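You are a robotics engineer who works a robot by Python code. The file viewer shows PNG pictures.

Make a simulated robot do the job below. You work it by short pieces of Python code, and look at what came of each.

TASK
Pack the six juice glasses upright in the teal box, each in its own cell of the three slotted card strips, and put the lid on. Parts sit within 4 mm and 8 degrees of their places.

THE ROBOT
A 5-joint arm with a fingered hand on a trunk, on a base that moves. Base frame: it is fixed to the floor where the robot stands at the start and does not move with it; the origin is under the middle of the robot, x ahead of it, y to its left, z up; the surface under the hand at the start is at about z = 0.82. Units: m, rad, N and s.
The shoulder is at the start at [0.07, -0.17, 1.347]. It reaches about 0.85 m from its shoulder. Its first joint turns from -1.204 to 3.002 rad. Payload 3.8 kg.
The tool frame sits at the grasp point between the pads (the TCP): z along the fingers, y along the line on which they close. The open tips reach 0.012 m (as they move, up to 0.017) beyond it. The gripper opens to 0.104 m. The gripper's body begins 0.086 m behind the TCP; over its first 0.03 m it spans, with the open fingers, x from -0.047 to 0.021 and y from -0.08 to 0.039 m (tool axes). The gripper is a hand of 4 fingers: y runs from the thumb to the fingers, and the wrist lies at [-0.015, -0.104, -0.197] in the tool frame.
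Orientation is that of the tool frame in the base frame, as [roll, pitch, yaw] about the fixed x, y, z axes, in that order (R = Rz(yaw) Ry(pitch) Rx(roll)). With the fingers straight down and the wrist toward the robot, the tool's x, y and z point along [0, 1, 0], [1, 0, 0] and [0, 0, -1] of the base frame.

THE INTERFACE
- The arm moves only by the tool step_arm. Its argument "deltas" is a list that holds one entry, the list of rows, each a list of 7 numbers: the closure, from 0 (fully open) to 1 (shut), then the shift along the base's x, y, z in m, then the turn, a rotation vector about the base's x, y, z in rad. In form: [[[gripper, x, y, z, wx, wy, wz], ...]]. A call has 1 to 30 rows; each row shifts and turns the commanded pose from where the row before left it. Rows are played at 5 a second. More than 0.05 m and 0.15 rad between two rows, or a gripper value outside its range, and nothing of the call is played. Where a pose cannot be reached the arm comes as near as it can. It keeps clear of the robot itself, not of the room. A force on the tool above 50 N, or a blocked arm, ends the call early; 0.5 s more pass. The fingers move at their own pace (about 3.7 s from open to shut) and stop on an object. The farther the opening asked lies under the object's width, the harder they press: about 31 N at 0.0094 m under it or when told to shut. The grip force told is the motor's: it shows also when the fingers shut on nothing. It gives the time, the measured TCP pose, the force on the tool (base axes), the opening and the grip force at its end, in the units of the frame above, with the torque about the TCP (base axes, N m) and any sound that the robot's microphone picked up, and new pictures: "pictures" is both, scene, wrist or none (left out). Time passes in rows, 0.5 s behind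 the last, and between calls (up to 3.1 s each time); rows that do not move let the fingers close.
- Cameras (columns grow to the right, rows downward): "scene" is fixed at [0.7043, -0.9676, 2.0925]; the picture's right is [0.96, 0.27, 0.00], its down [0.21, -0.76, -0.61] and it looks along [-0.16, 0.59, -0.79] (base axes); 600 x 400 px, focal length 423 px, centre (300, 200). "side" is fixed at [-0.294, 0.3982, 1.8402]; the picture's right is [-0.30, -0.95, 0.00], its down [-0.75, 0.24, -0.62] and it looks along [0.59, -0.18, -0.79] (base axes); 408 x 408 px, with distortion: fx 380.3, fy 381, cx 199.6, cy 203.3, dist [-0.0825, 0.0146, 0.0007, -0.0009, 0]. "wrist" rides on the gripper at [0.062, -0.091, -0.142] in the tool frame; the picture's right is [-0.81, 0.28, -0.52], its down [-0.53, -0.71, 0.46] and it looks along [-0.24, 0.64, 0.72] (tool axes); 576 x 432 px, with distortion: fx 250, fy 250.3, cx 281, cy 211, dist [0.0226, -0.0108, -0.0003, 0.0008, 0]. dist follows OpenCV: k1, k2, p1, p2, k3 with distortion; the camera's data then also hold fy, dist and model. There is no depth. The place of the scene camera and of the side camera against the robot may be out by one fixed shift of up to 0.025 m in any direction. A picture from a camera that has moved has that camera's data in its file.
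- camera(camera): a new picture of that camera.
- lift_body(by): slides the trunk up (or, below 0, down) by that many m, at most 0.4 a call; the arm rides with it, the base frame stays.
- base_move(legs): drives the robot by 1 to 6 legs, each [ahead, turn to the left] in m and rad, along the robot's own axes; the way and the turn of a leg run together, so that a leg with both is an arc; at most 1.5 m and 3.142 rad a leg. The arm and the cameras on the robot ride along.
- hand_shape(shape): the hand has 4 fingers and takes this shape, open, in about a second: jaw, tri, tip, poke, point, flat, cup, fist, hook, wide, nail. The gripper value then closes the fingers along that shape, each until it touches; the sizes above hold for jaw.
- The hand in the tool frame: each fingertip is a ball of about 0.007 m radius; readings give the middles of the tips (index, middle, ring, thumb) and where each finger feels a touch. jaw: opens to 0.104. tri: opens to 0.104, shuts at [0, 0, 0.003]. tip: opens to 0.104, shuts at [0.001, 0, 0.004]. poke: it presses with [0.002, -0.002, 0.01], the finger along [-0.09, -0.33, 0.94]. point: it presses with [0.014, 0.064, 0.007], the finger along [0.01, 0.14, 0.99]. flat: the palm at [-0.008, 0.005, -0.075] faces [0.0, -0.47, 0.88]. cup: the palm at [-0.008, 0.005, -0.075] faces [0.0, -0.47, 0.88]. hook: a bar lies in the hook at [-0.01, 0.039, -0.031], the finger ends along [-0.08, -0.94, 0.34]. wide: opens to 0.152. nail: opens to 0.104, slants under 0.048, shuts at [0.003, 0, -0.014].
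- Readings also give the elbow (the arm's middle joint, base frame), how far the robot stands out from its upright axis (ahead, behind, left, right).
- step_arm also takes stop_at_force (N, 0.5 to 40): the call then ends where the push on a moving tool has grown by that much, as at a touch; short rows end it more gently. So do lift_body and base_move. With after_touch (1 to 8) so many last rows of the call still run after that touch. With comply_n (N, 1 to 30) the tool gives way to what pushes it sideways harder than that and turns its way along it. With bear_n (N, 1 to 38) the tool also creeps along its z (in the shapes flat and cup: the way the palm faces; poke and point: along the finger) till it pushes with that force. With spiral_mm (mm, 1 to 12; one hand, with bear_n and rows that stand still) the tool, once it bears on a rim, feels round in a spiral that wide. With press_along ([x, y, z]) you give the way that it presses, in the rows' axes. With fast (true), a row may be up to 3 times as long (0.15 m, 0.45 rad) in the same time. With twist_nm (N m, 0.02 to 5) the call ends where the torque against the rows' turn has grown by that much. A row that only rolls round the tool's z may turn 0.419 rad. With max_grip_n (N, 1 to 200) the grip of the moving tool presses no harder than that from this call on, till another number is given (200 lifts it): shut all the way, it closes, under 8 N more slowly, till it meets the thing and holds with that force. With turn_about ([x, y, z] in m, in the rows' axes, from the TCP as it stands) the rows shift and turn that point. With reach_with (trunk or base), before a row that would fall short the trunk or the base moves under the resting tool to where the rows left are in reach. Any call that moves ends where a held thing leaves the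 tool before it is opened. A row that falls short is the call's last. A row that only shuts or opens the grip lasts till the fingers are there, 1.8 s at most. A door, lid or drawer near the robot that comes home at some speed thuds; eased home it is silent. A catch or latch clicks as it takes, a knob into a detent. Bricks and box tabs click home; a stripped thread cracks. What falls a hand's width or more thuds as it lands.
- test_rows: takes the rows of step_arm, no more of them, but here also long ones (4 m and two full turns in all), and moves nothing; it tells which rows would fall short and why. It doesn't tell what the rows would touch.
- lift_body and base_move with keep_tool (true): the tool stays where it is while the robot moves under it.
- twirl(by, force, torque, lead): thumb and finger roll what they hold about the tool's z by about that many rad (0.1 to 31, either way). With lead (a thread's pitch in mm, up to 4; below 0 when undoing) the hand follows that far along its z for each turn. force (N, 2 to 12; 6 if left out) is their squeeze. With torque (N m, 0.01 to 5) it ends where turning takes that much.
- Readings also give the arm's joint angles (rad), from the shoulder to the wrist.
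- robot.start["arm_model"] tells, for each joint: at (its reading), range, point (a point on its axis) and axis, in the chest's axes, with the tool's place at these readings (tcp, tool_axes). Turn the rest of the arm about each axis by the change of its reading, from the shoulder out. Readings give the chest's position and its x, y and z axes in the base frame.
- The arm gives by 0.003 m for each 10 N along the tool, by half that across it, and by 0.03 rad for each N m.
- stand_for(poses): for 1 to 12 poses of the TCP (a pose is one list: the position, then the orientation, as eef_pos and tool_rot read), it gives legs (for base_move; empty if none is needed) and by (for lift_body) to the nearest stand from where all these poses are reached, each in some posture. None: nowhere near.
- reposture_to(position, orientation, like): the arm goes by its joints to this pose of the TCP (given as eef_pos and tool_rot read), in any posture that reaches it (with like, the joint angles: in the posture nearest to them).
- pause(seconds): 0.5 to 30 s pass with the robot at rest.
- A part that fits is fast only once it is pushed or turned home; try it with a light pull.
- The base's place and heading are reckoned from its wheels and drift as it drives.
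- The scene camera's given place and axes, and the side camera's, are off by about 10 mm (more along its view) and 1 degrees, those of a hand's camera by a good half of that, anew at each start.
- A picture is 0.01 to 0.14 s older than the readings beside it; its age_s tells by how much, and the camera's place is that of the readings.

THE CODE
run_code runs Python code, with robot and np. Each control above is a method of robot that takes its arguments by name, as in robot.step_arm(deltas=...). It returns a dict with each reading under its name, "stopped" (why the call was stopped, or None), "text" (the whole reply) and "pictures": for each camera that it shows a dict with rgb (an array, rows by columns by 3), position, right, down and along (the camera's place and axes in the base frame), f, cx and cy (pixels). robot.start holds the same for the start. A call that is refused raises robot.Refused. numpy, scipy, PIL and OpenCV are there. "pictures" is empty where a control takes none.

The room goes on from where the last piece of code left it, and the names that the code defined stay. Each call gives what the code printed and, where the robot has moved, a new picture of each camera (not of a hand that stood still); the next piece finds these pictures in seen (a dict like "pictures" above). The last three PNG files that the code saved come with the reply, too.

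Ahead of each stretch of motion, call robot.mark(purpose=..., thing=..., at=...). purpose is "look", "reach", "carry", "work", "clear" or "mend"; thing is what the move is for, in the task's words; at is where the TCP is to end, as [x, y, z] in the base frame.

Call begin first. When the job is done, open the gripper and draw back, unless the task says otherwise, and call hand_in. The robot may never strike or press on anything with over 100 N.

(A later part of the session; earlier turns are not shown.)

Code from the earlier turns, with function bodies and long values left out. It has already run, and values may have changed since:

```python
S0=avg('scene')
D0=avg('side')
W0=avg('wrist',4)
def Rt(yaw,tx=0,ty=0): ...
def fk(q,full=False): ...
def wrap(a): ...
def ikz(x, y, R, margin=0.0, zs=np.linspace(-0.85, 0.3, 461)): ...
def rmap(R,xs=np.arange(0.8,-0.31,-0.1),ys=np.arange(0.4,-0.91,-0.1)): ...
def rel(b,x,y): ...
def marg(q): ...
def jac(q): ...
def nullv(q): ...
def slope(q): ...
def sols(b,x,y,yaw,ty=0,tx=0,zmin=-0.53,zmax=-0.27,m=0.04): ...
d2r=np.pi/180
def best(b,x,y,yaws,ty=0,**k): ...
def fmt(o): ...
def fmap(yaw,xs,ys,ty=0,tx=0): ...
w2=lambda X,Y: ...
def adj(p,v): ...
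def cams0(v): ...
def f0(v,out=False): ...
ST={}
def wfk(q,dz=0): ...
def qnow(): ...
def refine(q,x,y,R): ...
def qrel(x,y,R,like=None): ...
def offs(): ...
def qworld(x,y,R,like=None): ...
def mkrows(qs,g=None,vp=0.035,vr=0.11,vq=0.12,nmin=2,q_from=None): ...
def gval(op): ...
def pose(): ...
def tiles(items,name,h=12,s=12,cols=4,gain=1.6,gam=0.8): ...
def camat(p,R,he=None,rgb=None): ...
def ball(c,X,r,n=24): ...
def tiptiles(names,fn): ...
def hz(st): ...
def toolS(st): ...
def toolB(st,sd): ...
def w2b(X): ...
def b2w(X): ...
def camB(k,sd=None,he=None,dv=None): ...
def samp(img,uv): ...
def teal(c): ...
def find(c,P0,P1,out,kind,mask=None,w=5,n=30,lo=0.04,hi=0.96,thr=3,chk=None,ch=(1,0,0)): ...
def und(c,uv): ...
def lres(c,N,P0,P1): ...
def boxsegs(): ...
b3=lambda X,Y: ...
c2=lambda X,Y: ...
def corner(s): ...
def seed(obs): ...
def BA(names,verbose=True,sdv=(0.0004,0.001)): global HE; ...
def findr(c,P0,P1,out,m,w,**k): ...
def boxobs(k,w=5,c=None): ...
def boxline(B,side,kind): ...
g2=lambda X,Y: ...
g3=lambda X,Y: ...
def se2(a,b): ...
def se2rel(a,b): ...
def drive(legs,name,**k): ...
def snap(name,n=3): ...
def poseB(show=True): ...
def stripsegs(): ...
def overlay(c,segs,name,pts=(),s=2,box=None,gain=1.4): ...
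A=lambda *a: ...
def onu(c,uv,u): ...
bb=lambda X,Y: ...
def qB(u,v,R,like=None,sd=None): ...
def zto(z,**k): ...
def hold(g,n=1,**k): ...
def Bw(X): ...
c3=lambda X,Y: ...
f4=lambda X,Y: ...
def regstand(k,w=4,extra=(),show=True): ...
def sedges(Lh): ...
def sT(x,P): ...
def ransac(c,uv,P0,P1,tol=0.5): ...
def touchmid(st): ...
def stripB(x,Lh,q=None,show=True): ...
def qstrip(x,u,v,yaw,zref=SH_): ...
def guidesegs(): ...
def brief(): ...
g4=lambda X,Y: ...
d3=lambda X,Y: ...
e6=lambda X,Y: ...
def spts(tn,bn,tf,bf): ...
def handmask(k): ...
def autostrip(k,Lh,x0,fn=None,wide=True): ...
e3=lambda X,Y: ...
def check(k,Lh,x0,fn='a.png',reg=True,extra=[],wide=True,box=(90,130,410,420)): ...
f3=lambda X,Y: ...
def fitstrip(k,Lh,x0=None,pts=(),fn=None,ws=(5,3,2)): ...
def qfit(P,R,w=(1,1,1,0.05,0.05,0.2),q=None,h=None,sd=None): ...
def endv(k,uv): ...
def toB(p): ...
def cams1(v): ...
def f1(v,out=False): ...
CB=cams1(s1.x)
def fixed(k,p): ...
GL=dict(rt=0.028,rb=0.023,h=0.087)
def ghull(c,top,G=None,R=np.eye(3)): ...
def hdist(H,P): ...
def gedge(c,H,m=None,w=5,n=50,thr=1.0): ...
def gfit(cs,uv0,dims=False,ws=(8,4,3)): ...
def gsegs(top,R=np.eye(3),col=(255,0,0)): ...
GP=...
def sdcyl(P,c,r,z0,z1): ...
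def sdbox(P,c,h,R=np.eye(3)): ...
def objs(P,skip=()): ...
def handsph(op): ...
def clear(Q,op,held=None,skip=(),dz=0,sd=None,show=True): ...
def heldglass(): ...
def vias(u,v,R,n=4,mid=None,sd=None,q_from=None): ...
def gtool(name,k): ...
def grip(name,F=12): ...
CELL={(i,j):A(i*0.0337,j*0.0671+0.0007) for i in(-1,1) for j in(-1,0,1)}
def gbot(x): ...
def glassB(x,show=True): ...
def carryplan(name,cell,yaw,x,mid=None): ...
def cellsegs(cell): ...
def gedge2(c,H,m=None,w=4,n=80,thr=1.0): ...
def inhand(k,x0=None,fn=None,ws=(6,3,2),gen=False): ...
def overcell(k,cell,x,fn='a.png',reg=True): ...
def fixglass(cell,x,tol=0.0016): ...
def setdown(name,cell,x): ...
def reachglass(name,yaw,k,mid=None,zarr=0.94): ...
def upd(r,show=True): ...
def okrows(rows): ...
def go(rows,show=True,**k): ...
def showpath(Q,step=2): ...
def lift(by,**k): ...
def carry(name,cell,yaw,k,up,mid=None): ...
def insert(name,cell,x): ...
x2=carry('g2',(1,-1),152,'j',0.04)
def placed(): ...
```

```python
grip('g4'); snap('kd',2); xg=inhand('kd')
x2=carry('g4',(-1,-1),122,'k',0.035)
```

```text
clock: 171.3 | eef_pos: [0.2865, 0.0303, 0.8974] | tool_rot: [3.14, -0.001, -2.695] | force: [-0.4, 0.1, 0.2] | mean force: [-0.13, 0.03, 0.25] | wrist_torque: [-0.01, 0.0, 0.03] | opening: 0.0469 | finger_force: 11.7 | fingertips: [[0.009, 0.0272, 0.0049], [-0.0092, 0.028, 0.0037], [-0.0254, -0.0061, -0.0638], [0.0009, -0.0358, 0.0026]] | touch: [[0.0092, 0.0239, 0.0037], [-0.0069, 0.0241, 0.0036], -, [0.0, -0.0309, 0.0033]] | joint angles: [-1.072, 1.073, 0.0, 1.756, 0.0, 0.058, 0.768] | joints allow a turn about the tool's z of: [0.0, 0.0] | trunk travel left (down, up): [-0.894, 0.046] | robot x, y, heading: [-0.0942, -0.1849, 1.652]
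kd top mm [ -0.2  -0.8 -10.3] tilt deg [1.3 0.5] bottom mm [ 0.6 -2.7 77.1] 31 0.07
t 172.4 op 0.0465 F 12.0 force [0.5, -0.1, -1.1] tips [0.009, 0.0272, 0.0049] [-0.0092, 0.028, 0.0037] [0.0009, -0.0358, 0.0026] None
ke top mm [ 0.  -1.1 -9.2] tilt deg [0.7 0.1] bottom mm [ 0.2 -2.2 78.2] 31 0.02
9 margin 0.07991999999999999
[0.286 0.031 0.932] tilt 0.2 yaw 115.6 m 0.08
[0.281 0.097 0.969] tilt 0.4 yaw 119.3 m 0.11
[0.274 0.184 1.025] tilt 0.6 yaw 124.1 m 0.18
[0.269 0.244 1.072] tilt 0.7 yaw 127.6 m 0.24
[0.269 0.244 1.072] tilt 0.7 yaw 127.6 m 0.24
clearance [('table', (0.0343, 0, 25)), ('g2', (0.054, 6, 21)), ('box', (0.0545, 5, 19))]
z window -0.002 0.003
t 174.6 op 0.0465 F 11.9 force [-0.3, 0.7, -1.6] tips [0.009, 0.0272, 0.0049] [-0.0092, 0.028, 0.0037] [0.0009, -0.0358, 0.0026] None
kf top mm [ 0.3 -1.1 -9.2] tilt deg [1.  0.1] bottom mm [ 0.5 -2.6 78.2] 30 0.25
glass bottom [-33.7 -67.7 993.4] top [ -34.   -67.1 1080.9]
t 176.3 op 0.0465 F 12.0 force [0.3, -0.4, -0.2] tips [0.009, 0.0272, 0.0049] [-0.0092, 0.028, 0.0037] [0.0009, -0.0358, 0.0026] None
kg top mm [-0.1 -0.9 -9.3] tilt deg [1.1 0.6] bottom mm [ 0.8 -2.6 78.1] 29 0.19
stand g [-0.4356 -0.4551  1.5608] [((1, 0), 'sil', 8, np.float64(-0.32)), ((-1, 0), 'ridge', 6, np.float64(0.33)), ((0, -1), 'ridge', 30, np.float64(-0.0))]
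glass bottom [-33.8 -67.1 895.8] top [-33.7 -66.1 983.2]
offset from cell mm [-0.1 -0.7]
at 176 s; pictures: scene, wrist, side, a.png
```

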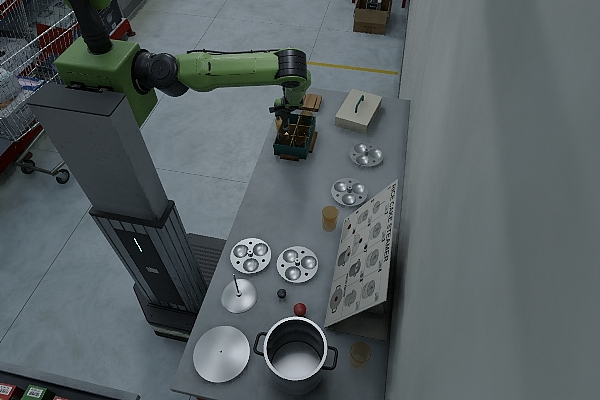

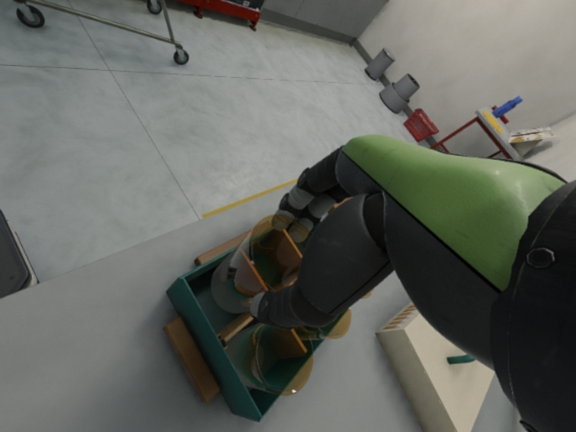

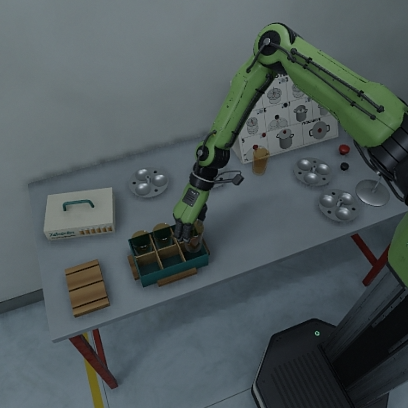

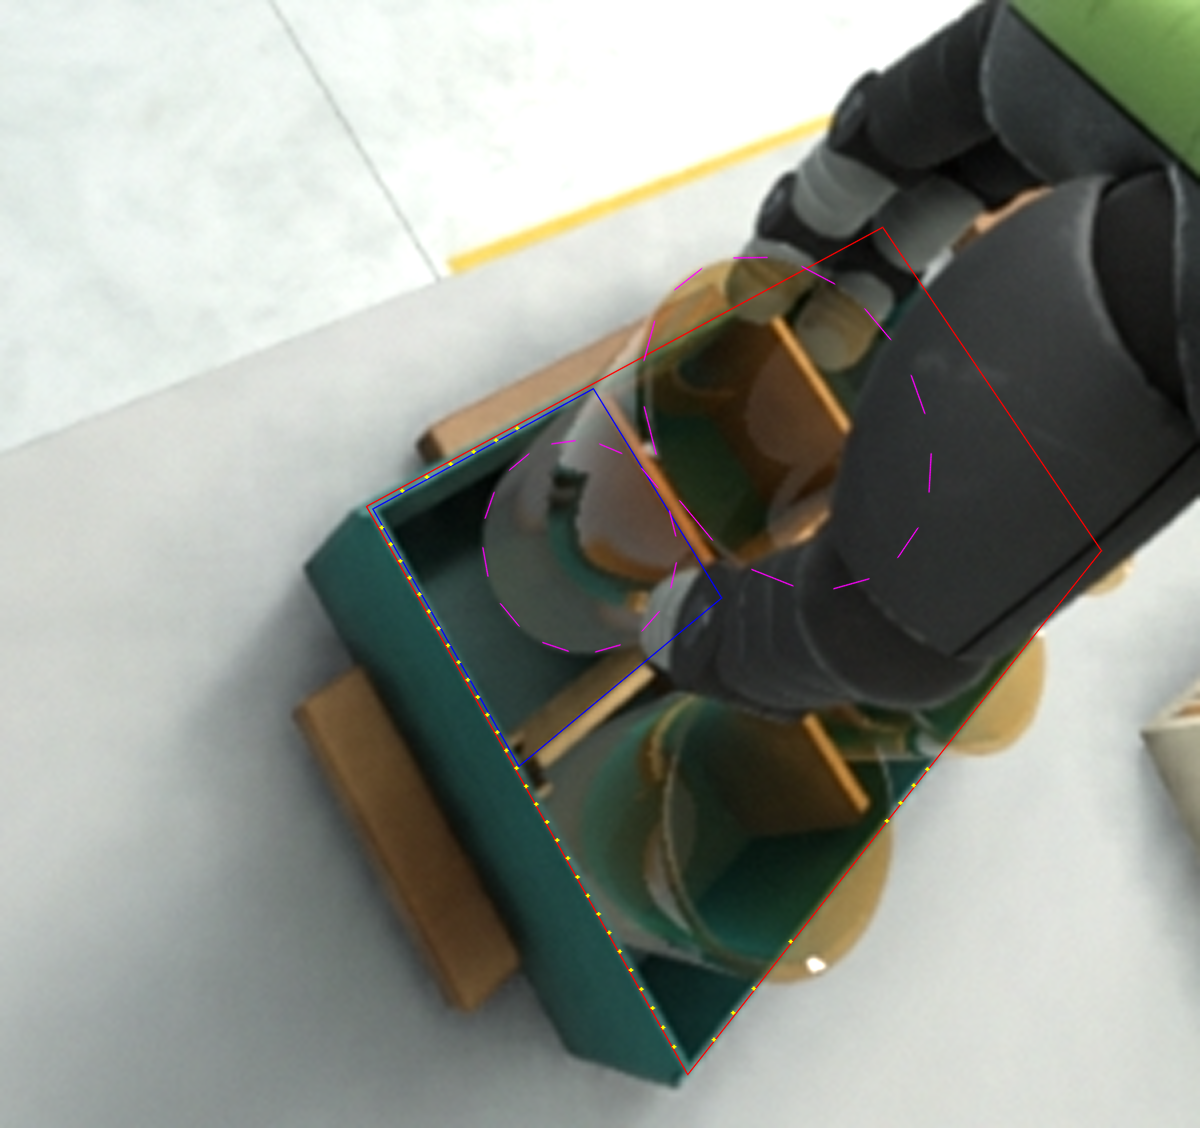

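```python
insert('g4',(-1,-1),x2)
W0c=dict(CB['W']); W0c['rgb']=W0['rgb']
GP['g5'][:2]=gfit([(W0c,None),(fixed('S',S0),None),(fixed('D',D0),None)],GP['g5'][:2],ws=(3,2))[0][:2]
for yaw in(100,110,120,130):
  for mid in(None,(0.04,0.03)):
    try: qs=vias(*GP['g5'][:2],Rt(yaw*d2r),mid=mid)
    except AssertionError: print(yaw,'none'); continue
    rows,Q=mkrows(qs,vr=0.13); print(yaw,mid,len(rows),'margin %.2f'%min(map(marg,Q)),'zrel',fk(qs[-1])[0][2].round(3),'min',min(fk(q)[0][2] for q in Q).round(3))
    clear(Q,0.08,dz=0.955-(fk(qs[-1])[0][2]+hz(ST))); clear(Q[-1:],0.08,dz=0.8975-(fk(qs[-1])[0][2]+hz(ST)))
```

```text
glass bottom [-33.8 -67.1 895.8] top [-33.7 -66.1 983.2]
clearance [('box', (0.0072, 0, 6)), ('g2', (0.0194, 0, 7)), ('g3', (0.0347, 0, 10))]
t 177.6 op 0.0465 F 12.0 force [-1.1, -0.8, -1.0] tips [0.009, 0.0272, 0.0049] [-0.0092, 0.028, 0.0037] [0.0009, -0.0358, 0.0026] None
!! stopped: the force on the tool changed by as much as was asked; the commanded pose is now the measured one
t 179.2 op 0.0466 F 11.8 force [-0.5, 0.7, 0.7] tips [0.009, 0.0272, 0.0049] [-0.0092, 0.028, 0.0037] [0.0009, -0.0358, 0.0026] the force on the tool changed by as much as was asked; the commanded pose is now the measured one
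glass bottom [-34.4 -68.6 822. ] top [-34.  -67.4 909.4]
t 180.4 op 0.0676 F 0.0 force [-1.1, 0.0, 1.1] tips [0.0091, 0.0414, 0.0035] [-0.009, 0.0407, 0.0039] [0.0001, -0.0415, 0.003] None
glass [ 0.2189 -0.4177  0.029   0.0239  0.0875] [(41, np.float64(0.24)), (49, np.float64(0.74)), (36, np.float64(0.99))]
100 None 18 margin 0.13 zrel -0.492 min -0.526
clearance [('g5', (0.0071, 14, 6)), ('g2', (0.0496, 5, 3)), ('g4', (0.0575, 5, 0))]
clearance [('g5', (0.0108, 0, 6)), ('sign', (0.0554, 0, 6)), ('table', (0.0645, 0, 6))]
100 (0.04, 0.03) 16 margin 0.15 zrel -0.492 min -0.499
clearance [('g5', (0.0276, 13, 6)), ('g2', (0.0629, 6, 0)), ('g4', (0.0781, 4, 0))]
clearance [('g5', (0.0108, 0, 6)), ('sign', (0.0554, 0, 6)), ('table', (0.0645, 0, 6))]
110 None 18 margin 0.09 zrel -0.465 min -0.514
clearance [('g5', (-0.0005, 14, 6)), ('g2', (0.029, 5, 3)), ('g4', (0.037, 4, 0))]
clearance [('g5', (0.0108, 0, 6)), ('sign', (0.0485, 0, 6)), ('table', (0.0645, 0, 6))]
110 (0.04, 0.03) 16 margin 0.10 zrel -0.465 min -0.484
clearance [('g5', (0.021, 13, 6)), ('g2', (0.0416, 5, 3)), ('g4', (0.0546, 4, 0))]
clearance [('g5', (0.0108, 0, 6)), ('sign', (0.0485, 0, 6)), ('table', (0.0645, 0, 6))]
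120 None 17 margin 0.04 zrel -0.44 min -0.504
clearance [('g5', (-0.0099, 13, 6)), ('g2', (0.015, 4, 3)), ('g4', (0.0151, 4, 0))]
clearance [('g5', (0.0108, 0, 6)), ('sign', (0.0419, 0, 6)), ('table', (0.0645, 0, 6))]
120 (0.04, 0.03) 16 margin 0.04 zrel -0.44 min -0.471
clearance [('g5', (0.0145, 13, 6)), ('g2', (0.0195, 5, 3)), ('g4', (0.0323, 4, 0))]
clearance [('g5', (0.0108, 0, 6)), ('sign', (0.0419, 0, 6)), ('table', (0.0645, 0, 6))]
130 none
130 none
at 180 s; pictures: scene, wrist, side
```

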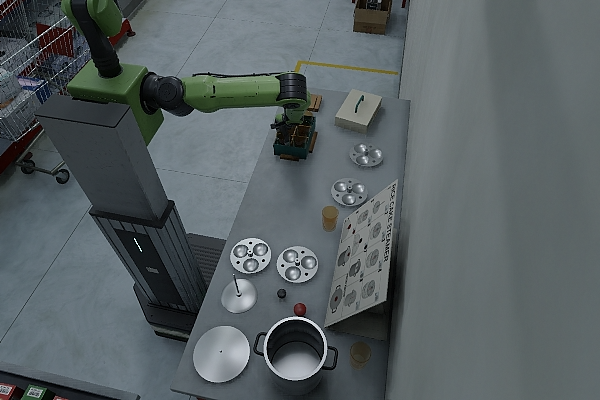

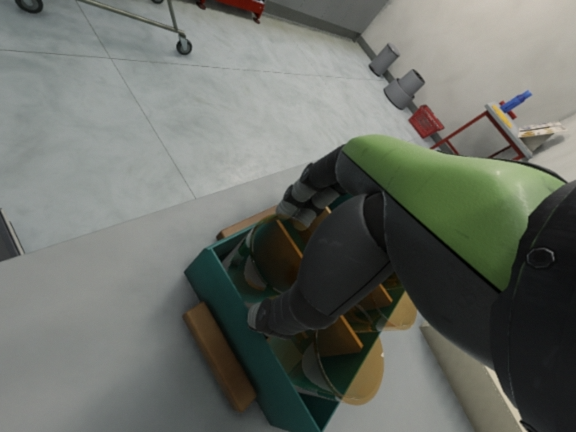

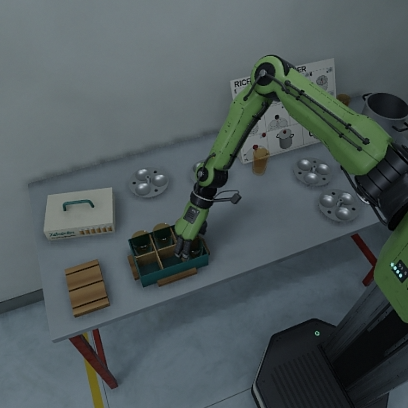

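```python
reachglass('g5',104,'l',mid=(0.04,0.03),zarr=0.95)
overlay(camB('la'),boxsegs()+placed(),'a.png',s=6,box=(130,240,330,432),gain=2.2)
for dz in(0.07,0.09):
    for mid in(None,(0.02,0.0)):
        rows,Q=mkrows(vias(*CELL[-1,0],Rt(135*d2r),mid=mid)); clear(Q,0.05,heldglass(),skip=('g5',),dz=dz)
print(ST['trunk travel left (down, up)'])
clear([Q[-1]],0.067,skip=('g5',),dz=0.9-wfk(Q[-1])[0][2])
```

```text
t 182.4 op 0.0679 F 0.0 force [0.2, -0.2, -1.2] tips [0.0091, 0.0414, 0.0035] [-0.009, 0.0407, 0.0039] [0.0001, -0.0415, 0.003] None
16 0.13564338018519462
clearance [('g5', (0.0194, 13, 6)), ('g2', (0.0493, 5, 3)), ('g4', (0.0629, 4, 0))]
z window -0.004 0.001
t 186.0 op 0.0804 F 0.2 force [0.6, -0.6, -0.4] tips [0.0093, 0.0468, 0.004] [-0.0093, 0.0465, 0.0046] [-0.0012, -0.0487, 0.0026] None
glass [ 0.2199 -0.4144  0.029   0.0239  0.0875] [(35, np.float64(0.05))]
B: TCP [ 0.2185 -0.4149  0.9497] yaw 104.33 tilt x,y [-0.31 -0.06] offs [-0.0002 -0.0004 -0.0004] [ 0.0005 -0.0008 -0.0015]
glass top in tool mm [-1.4 -0.  41.2]
clearance [('g5', (0.011, 0, 6)), ('sign', (0.0526, 0, 6)), ('table', (0.0642, 0, 6))]
t 187.2 op 0.0804 F 0.2 force [0.1, -0.2, -0.2] tips [0.0093, 0.0468, 0.004] [-0.0093, 0.0465, 0.0046] [-0.0012, -0.0487, 0.0026] None
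glass [ 0.2202 -0.4161  0.029   0.0239  0.0875] [(20, np.float64(0.09))]
B: TCP [ 0.2188 -0.4152  0.8975] yaw 104.23 tilt x,y [-0.12 -0.07] offs [-0.0004  0.0005 -0.0005] [ 0.0015 -0.0025 -0.0008]
glass top in tool mm [ -1.1  -1.1 -11. ]
clearance [('g2', (0.0203, 14, 19)), ('g4', (0.0374, 15, 17)), ('box', (0.0378, 14, 19))]
clearance [('g2', (0.0261, 13, 18)), ('box', (0.0423, 13, 19)), ('trays', (0.0435, 6, 21))]
clearance [('g2', (0.0334, 14, 19)), ('g4', (0.0523, 15, 17)), ('box', (0.0554, 13, 19))]
clearance [('g2', (0.0398, 13, 18)), ('sign', (0.0597, 0, 21)), ('box', (0.0607, 12, 19))]
[-0.831, 0.109]
clearance [('box', (0.0053, 0, 6)), ('g3', (0.0096, 0, 7)), ('g2', (0.0104, 0, 7))]
at 187 s; pictures: scene, wrist, side, b.png, a.png
```

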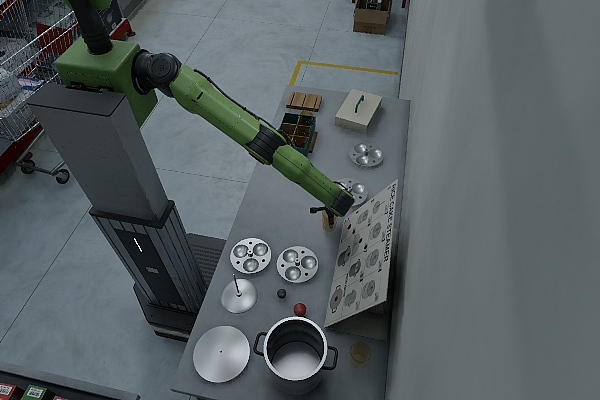

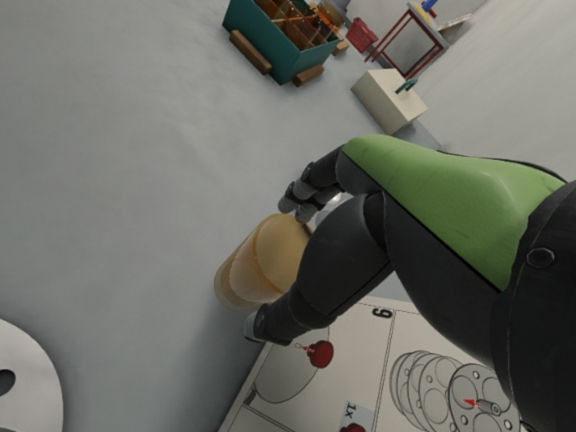

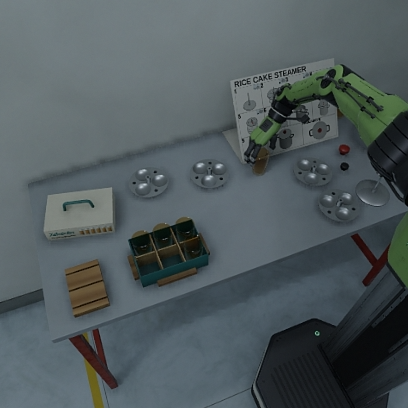

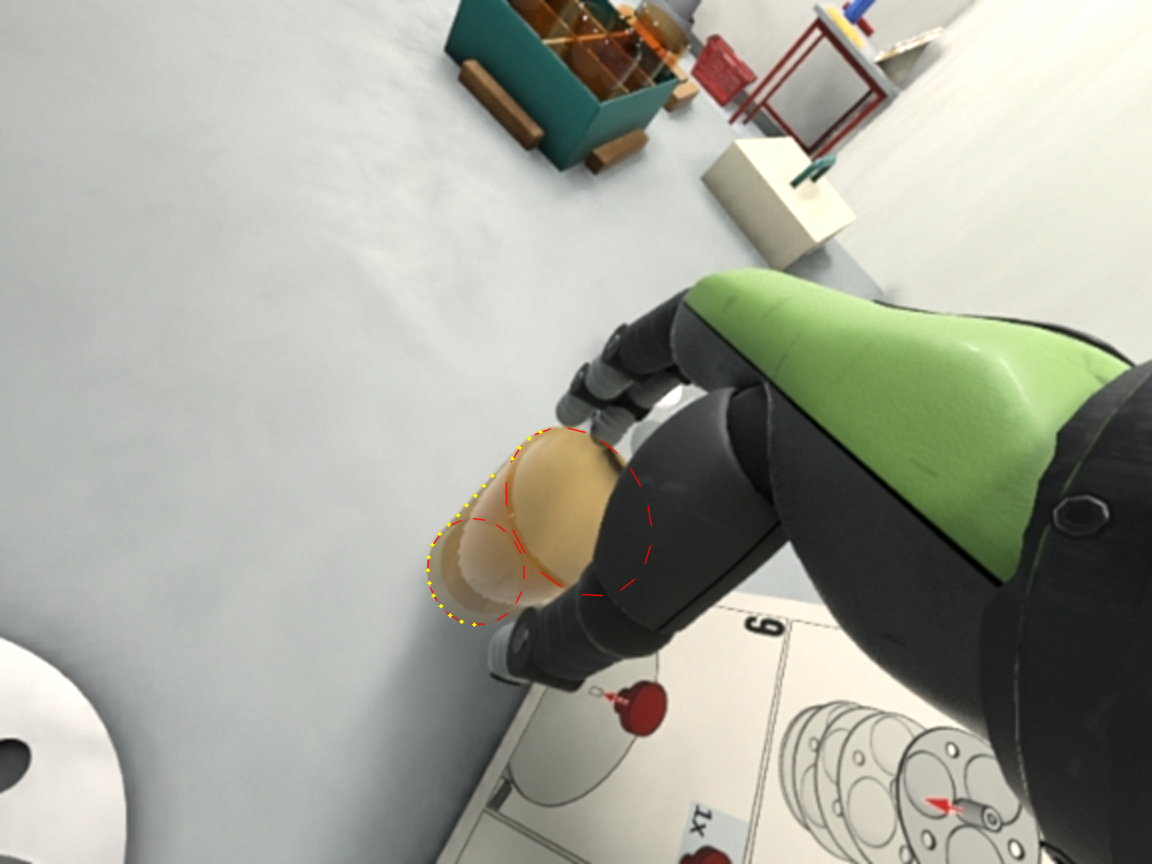

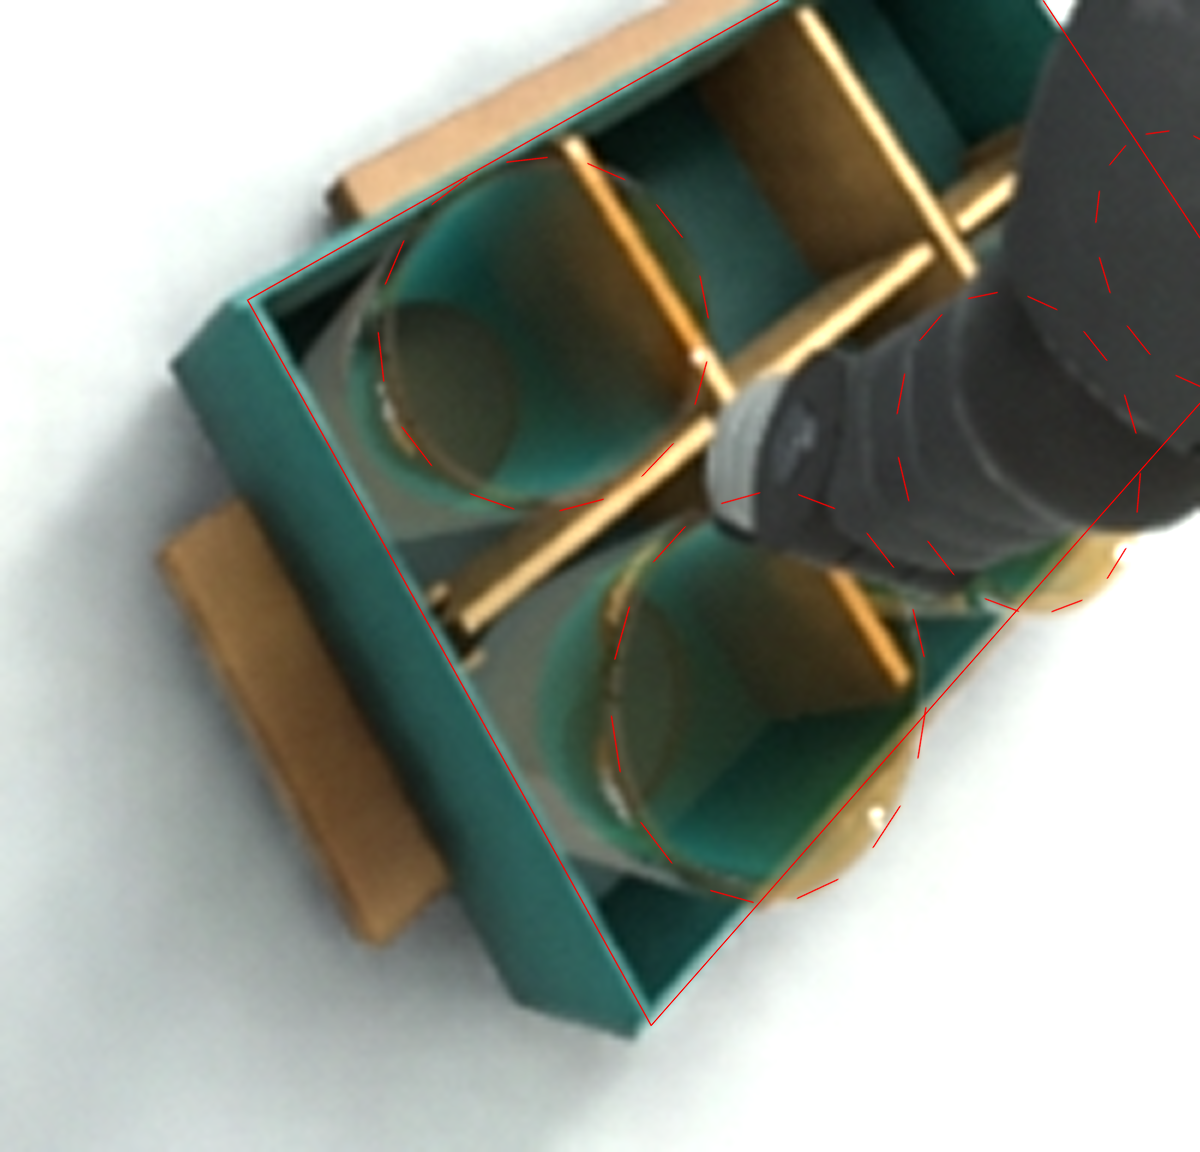

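```python
grip('g5'); snap('ld',2); xg=inhand('ld')
x2=carry('g5',(-1,0),135,'l',0.085)
```

```text
clock: 189.9 | eef_pos: [0.5539, -0.0815, 0.8966] | tool_rot: [3.139, 0.004, -2.798] | force: [0.3, 0.4, -0.7] | mean force: [0.01, -0.12, 0.01] | wrist_torque: [-0.02, 0.03, 0.02] | opening: 0.0477 | finger_force: 11.6 | fingertips: [[0.0082, 0.0287, 0.0038], [-0.0095, 0.0313, 0.0038], [-0.0253, -0.0065, -0.0615], [-0.0001, -0.0337, 0.0034]] | touch: [[0.0072, 0.0245, 0.0045], [-0.0083, 0.0261, 0.0028], -, [0.0002, -0.03, 0.0026]] | joint angles: [-1.014, 1.121, 0.0, 0.649, 0.0, 1.093, 0.908] | joints allow a turn about the tool's z of: [0.0, 0.0] | trunk travel left (down, up): [-0.831, 0.109] | robot x, y, heading: [-0.0942, -0.1849, 1.652]
ld top mm [ -1.5  -1.3 -11.4] tilt deg [-0.  -0.2] bottom mm [-1.7 -1.3 76. ] 30 0.13
t 191.5 op 0.0474 F 11.9 force [-0.5, -0.4, -1.0] tips [0.0082, 0.0287, 0.0038] [-0.0095, 0.0313, 0.0038] [-0.0001, -0.0337, 0.0034] None
le top mm [ -1.6  -1.5 -11. ] tilt deg [-0.4 -0.1] bottom mm [-1.7 -0.8 76.4] 29 0.05
21 margin 0.1062439843098657
[ 0.553 -0.08   0.982] tilt 0.1 yaw 109.7 m 0.14
[ 0.527 -0.048  0.964] tilt 0.4 yaw 111.9 m 0.12
[0.488 0.006 0.955] tilt 0.1 yaw 116.4 m 0.11
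[0.442 0.069 0.96 ] tilt 0.3 yaw 121.3 m 0.11
[0.392 0.132 0.982] tilt 0.2 yaw 126.6 m 0.11
[0.339 0.204 1.025] tilt 0.3 yaw 132.1 m 0.16
[0.293 0.267 1.082] tilt 0.3 yaw 137.2 m 0.23
[0.26  0.31  1.136] tilt 0.4 yaw 140.5 m 0.31
[0.26  0.31  1.136] tilt 0.4 yaw 140.5 m 0.31
clearance [('g2', (0.0291, 14, 19)), ('g4', (0.0473, 15, 17)), ('box', (0.0517, 13, 19))]
z window -0.005 0.001
t 196.2 op 0.0474 F 11.7 force [-0.2, 0.7, -0.4] tips [0.0082, 0.0287, 0.0038] [-0.0095, 0.0313, 0.0038] [-0.0001, -0.0337, 0.0034] None
lf top mm [ -1.5  -1.2 -11.1] tilt deg [0.  0.2] bottom mm [-1.2 -1.3 76.4] 27 0.06
glass bottom [ -34.8   -1.2 1058. ] top [ -35.2   -0.1 1145.4]
t 198.6 op 0.0474 F 12.1 force [-0.7, -1.0, -0.5] tips [0.0082, 0.0287, 0.0038] [-0.0095, 0.0313, 0.0038] [-0.0001, -0.0337, 0.0034] None
lg top mm [ -1.4  -1.1 -11.2] tilt deg [0.1 0.1] bottom mm [-1.2 -1.2 76.3] 29 0.22
stand g [-0.4383 -0.4526  1.5552] [((1, 0), 'ridge', 13, np.float64(-0.32)), ((-1, 0), 'ridge', 15, np.float64(0.37)), ((0, -1), 'ridge', 21, np.float64(-0.02))]
glass bottom [-35.4  -1.5 894.8] top [-35.8  -0.4 982.3]
offset from cell mm [-1.7 -2.2]
at 199 s; pictures: scene, wrist, side, a.png
```

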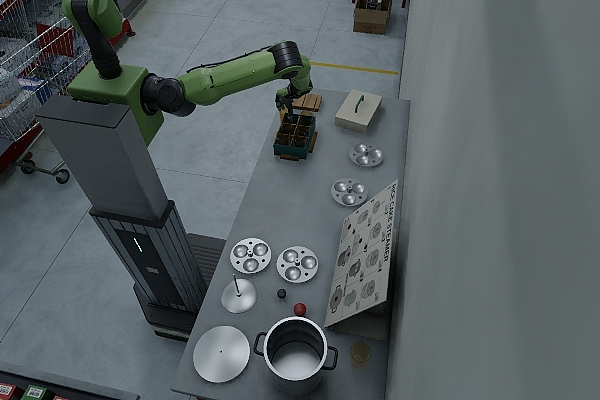

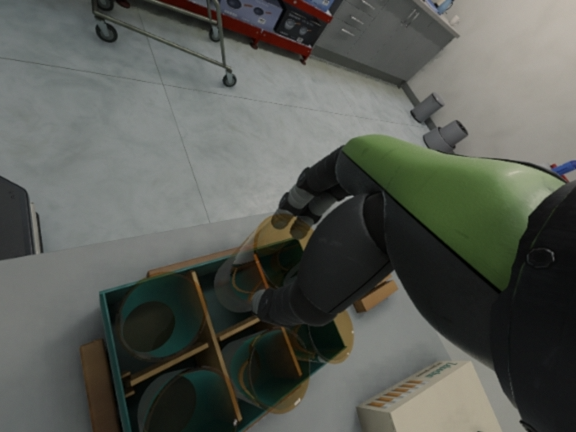

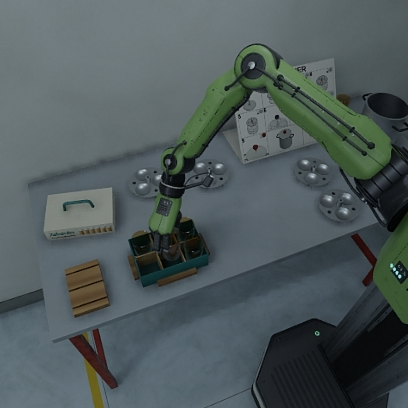

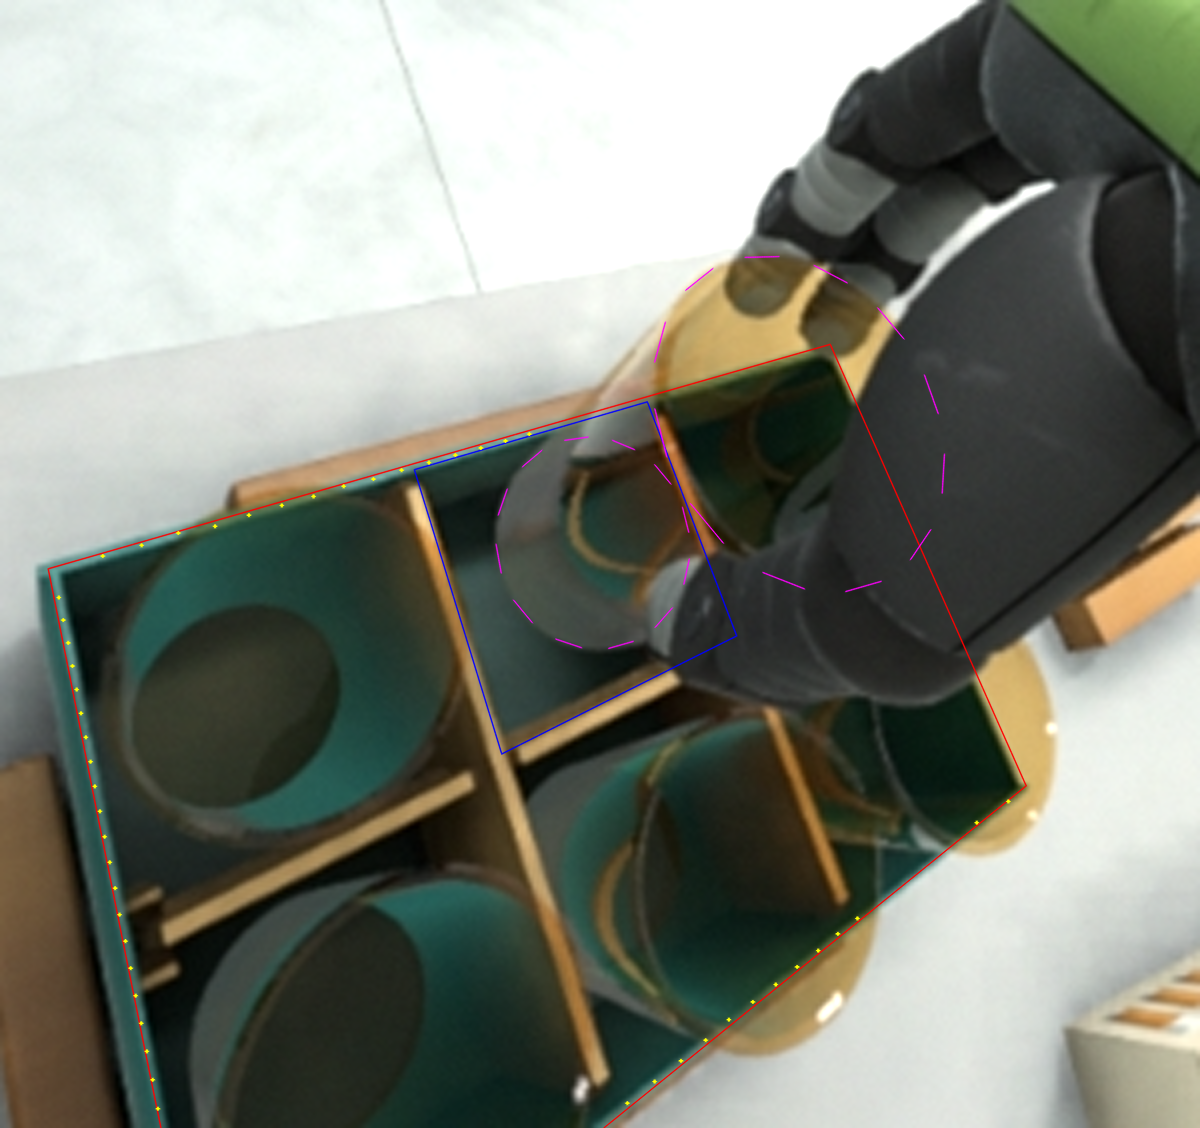

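```python
import inspect
brief()
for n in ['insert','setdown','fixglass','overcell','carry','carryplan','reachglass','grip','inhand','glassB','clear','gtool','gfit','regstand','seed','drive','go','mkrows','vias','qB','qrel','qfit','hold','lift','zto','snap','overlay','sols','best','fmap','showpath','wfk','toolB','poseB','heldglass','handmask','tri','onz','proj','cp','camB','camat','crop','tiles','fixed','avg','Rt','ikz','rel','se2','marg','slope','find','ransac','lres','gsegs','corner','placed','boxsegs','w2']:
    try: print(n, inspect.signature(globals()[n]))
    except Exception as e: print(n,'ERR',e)
print(x2, CELL, GP)
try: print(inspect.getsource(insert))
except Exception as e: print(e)
```

```text
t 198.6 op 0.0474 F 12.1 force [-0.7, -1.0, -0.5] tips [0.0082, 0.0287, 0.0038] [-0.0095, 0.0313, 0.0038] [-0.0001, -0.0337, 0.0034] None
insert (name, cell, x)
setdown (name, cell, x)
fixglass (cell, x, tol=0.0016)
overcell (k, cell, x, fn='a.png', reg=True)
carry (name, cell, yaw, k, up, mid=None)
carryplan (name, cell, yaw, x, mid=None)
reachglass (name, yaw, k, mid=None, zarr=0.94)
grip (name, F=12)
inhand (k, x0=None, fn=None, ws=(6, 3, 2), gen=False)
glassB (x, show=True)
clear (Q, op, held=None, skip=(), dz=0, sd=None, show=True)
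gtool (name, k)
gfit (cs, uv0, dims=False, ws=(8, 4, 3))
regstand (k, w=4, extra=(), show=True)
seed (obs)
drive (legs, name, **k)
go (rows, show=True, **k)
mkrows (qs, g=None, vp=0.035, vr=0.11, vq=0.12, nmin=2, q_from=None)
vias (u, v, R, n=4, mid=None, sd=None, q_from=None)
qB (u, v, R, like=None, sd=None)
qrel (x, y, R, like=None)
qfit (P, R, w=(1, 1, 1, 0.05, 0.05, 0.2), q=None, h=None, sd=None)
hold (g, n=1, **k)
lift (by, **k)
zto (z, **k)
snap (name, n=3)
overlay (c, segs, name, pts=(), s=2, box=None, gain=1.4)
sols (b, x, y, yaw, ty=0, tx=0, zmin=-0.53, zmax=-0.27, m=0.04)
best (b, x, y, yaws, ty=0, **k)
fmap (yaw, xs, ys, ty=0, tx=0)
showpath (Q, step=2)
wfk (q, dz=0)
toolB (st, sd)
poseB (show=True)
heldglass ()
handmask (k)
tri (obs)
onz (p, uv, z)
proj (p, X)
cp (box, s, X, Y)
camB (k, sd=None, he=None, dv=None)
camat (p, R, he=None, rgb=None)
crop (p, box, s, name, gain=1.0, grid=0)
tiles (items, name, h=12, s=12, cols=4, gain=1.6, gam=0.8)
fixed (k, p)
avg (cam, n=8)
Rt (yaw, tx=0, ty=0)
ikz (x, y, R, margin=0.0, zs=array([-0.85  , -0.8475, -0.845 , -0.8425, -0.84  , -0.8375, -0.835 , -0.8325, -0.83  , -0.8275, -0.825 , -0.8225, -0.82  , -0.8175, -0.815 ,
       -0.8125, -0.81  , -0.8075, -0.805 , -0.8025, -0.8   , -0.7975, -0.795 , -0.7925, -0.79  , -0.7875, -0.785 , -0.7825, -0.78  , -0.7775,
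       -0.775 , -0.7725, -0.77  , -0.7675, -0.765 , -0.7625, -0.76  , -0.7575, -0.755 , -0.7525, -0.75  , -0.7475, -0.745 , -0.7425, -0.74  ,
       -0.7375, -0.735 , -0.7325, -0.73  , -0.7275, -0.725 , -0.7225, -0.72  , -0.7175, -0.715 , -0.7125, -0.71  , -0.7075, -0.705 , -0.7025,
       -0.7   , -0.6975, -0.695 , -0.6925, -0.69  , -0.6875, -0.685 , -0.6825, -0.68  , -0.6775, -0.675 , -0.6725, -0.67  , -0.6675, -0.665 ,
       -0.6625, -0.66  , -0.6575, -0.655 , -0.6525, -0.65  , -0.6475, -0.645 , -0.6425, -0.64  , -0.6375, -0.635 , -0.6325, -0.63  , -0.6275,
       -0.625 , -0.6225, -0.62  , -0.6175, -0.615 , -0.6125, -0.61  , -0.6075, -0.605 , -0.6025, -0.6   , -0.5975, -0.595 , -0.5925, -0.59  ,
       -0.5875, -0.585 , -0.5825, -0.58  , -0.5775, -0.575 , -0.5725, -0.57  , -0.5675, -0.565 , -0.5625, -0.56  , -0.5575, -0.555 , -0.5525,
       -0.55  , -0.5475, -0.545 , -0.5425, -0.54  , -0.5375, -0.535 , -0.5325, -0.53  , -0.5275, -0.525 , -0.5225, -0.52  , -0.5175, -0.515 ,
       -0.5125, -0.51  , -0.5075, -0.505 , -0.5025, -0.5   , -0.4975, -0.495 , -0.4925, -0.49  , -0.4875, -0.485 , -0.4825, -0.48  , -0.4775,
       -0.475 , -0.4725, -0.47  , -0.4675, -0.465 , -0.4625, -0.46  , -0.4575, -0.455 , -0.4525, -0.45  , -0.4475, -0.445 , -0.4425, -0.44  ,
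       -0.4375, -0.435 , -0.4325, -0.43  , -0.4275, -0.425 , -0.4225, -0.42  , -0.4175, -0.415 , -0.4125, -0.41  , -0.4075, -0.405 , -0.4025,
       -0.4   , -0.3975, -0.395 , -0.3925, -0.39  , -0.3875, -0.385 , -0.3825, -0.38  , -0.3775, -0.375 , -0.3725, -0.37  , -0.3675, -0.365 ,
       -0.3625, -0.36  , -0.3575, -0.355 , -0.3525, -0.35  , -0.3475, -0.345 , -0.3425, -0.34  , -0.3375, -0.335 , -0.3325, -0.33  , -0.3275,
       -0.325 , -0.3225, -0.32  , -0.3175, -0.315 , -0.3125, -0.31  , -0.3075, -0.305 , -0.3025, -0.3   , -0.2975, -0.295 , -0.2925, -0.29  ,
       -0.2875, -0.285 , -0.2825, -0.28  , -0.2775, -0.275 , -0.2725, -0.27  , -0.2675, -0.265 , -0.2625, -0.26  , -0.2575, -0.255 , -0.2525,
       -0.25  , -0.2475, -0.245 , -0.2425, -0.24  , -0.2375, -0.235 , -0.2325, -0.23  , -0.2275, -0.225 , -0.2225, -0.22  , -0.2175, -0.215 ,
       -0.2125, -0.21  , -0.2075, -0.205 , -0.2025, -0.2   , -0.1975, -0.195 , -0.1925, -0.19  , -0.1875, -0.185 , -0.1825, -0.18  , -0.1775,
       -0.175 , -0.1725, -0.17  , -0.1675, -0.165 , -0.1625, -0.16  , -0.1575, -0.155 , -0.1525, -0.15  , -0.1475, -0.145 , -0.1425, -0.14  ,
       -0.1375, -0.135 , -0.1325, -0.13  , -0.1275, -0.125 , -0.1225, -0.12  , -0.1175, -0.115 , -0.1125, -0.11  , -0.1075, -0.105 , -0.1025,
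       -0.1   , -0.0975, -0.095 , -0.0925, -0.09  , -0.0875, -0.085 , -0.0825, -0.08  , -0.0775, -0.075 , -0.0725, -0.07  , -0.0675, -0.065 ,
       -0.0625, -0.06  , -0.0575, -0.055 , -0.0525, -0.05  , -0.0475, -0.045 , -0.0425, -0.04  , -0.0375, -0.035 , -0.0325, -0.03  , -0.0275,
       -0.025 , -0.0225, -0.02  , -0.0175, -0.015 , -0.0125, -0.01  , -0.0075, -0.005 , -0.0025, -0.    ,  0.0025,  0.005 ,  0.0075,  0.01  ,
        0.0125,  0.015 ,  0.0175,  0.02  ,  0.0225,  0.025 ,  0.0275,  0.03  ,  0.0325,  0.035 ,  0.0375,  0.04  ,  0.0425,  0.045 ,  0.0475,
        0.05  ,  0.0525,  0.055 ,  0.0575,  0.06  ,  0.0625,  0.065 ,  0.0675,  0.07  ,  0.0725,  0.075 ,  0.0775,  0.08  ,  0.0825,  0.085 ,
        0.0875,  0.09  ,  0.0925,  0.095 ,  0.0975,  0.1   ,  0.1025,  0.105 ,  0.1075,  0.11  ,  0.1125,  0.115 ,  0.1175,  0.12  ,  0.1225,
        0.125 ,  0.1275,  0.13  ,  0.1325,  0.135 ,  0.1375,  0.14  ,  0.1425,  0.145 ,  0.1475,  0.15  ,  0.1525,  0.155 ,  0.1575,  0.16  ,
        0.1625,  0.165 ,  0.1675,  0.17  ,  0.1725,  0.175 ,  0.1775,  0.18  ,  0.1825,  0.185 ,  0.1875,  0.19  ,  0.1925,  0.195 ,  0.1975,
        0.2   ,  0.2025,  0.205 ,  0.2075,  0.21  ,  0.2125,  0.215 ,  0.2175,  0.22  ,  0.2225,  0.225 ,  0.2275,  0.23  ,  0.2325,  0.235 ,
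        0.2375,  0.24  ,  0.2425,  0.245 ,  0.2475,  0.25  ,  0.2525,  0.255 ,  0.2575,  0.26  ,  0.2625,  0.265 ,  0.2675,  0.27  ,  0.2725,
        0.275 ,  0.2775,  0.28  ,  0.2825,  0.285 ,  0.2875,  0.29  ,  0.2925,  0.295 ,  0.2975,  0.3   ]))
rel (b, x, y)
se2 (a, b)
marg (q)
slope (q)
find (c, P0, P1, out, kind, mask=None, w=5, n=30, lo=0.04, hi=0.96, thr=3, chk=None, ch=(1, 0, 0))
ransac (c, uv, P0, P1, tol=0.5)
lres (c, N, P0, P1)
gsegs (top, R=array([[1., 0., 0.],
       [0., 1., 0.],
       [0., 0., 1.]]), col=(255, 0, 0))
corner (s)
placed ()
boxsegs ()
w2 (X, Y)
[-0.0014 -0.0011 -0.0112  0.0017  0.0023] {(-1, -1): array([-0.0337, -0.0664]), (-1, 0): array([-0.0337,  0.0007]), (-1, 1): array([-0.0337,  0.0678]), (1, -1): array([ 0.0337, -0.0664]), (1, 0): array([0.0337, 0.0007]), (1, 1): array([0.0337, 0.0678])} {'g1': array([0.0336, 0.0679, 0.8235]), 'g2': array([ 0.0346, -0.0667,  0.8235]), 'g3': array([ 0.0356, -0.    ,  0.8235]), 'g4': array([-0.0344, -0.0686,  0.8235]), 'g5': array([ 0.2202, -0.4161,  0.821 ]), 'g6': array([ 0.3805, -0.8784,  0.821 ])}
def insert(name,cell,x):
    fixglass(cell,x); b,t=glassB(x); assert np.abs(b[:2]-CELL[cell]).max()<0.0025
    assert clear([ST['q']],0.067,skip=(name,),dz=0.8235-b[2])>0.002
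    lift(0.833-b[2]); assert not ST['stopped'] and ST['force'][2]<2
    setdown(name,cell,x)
at 199 s; pictures: none, as the robot has not moved
```

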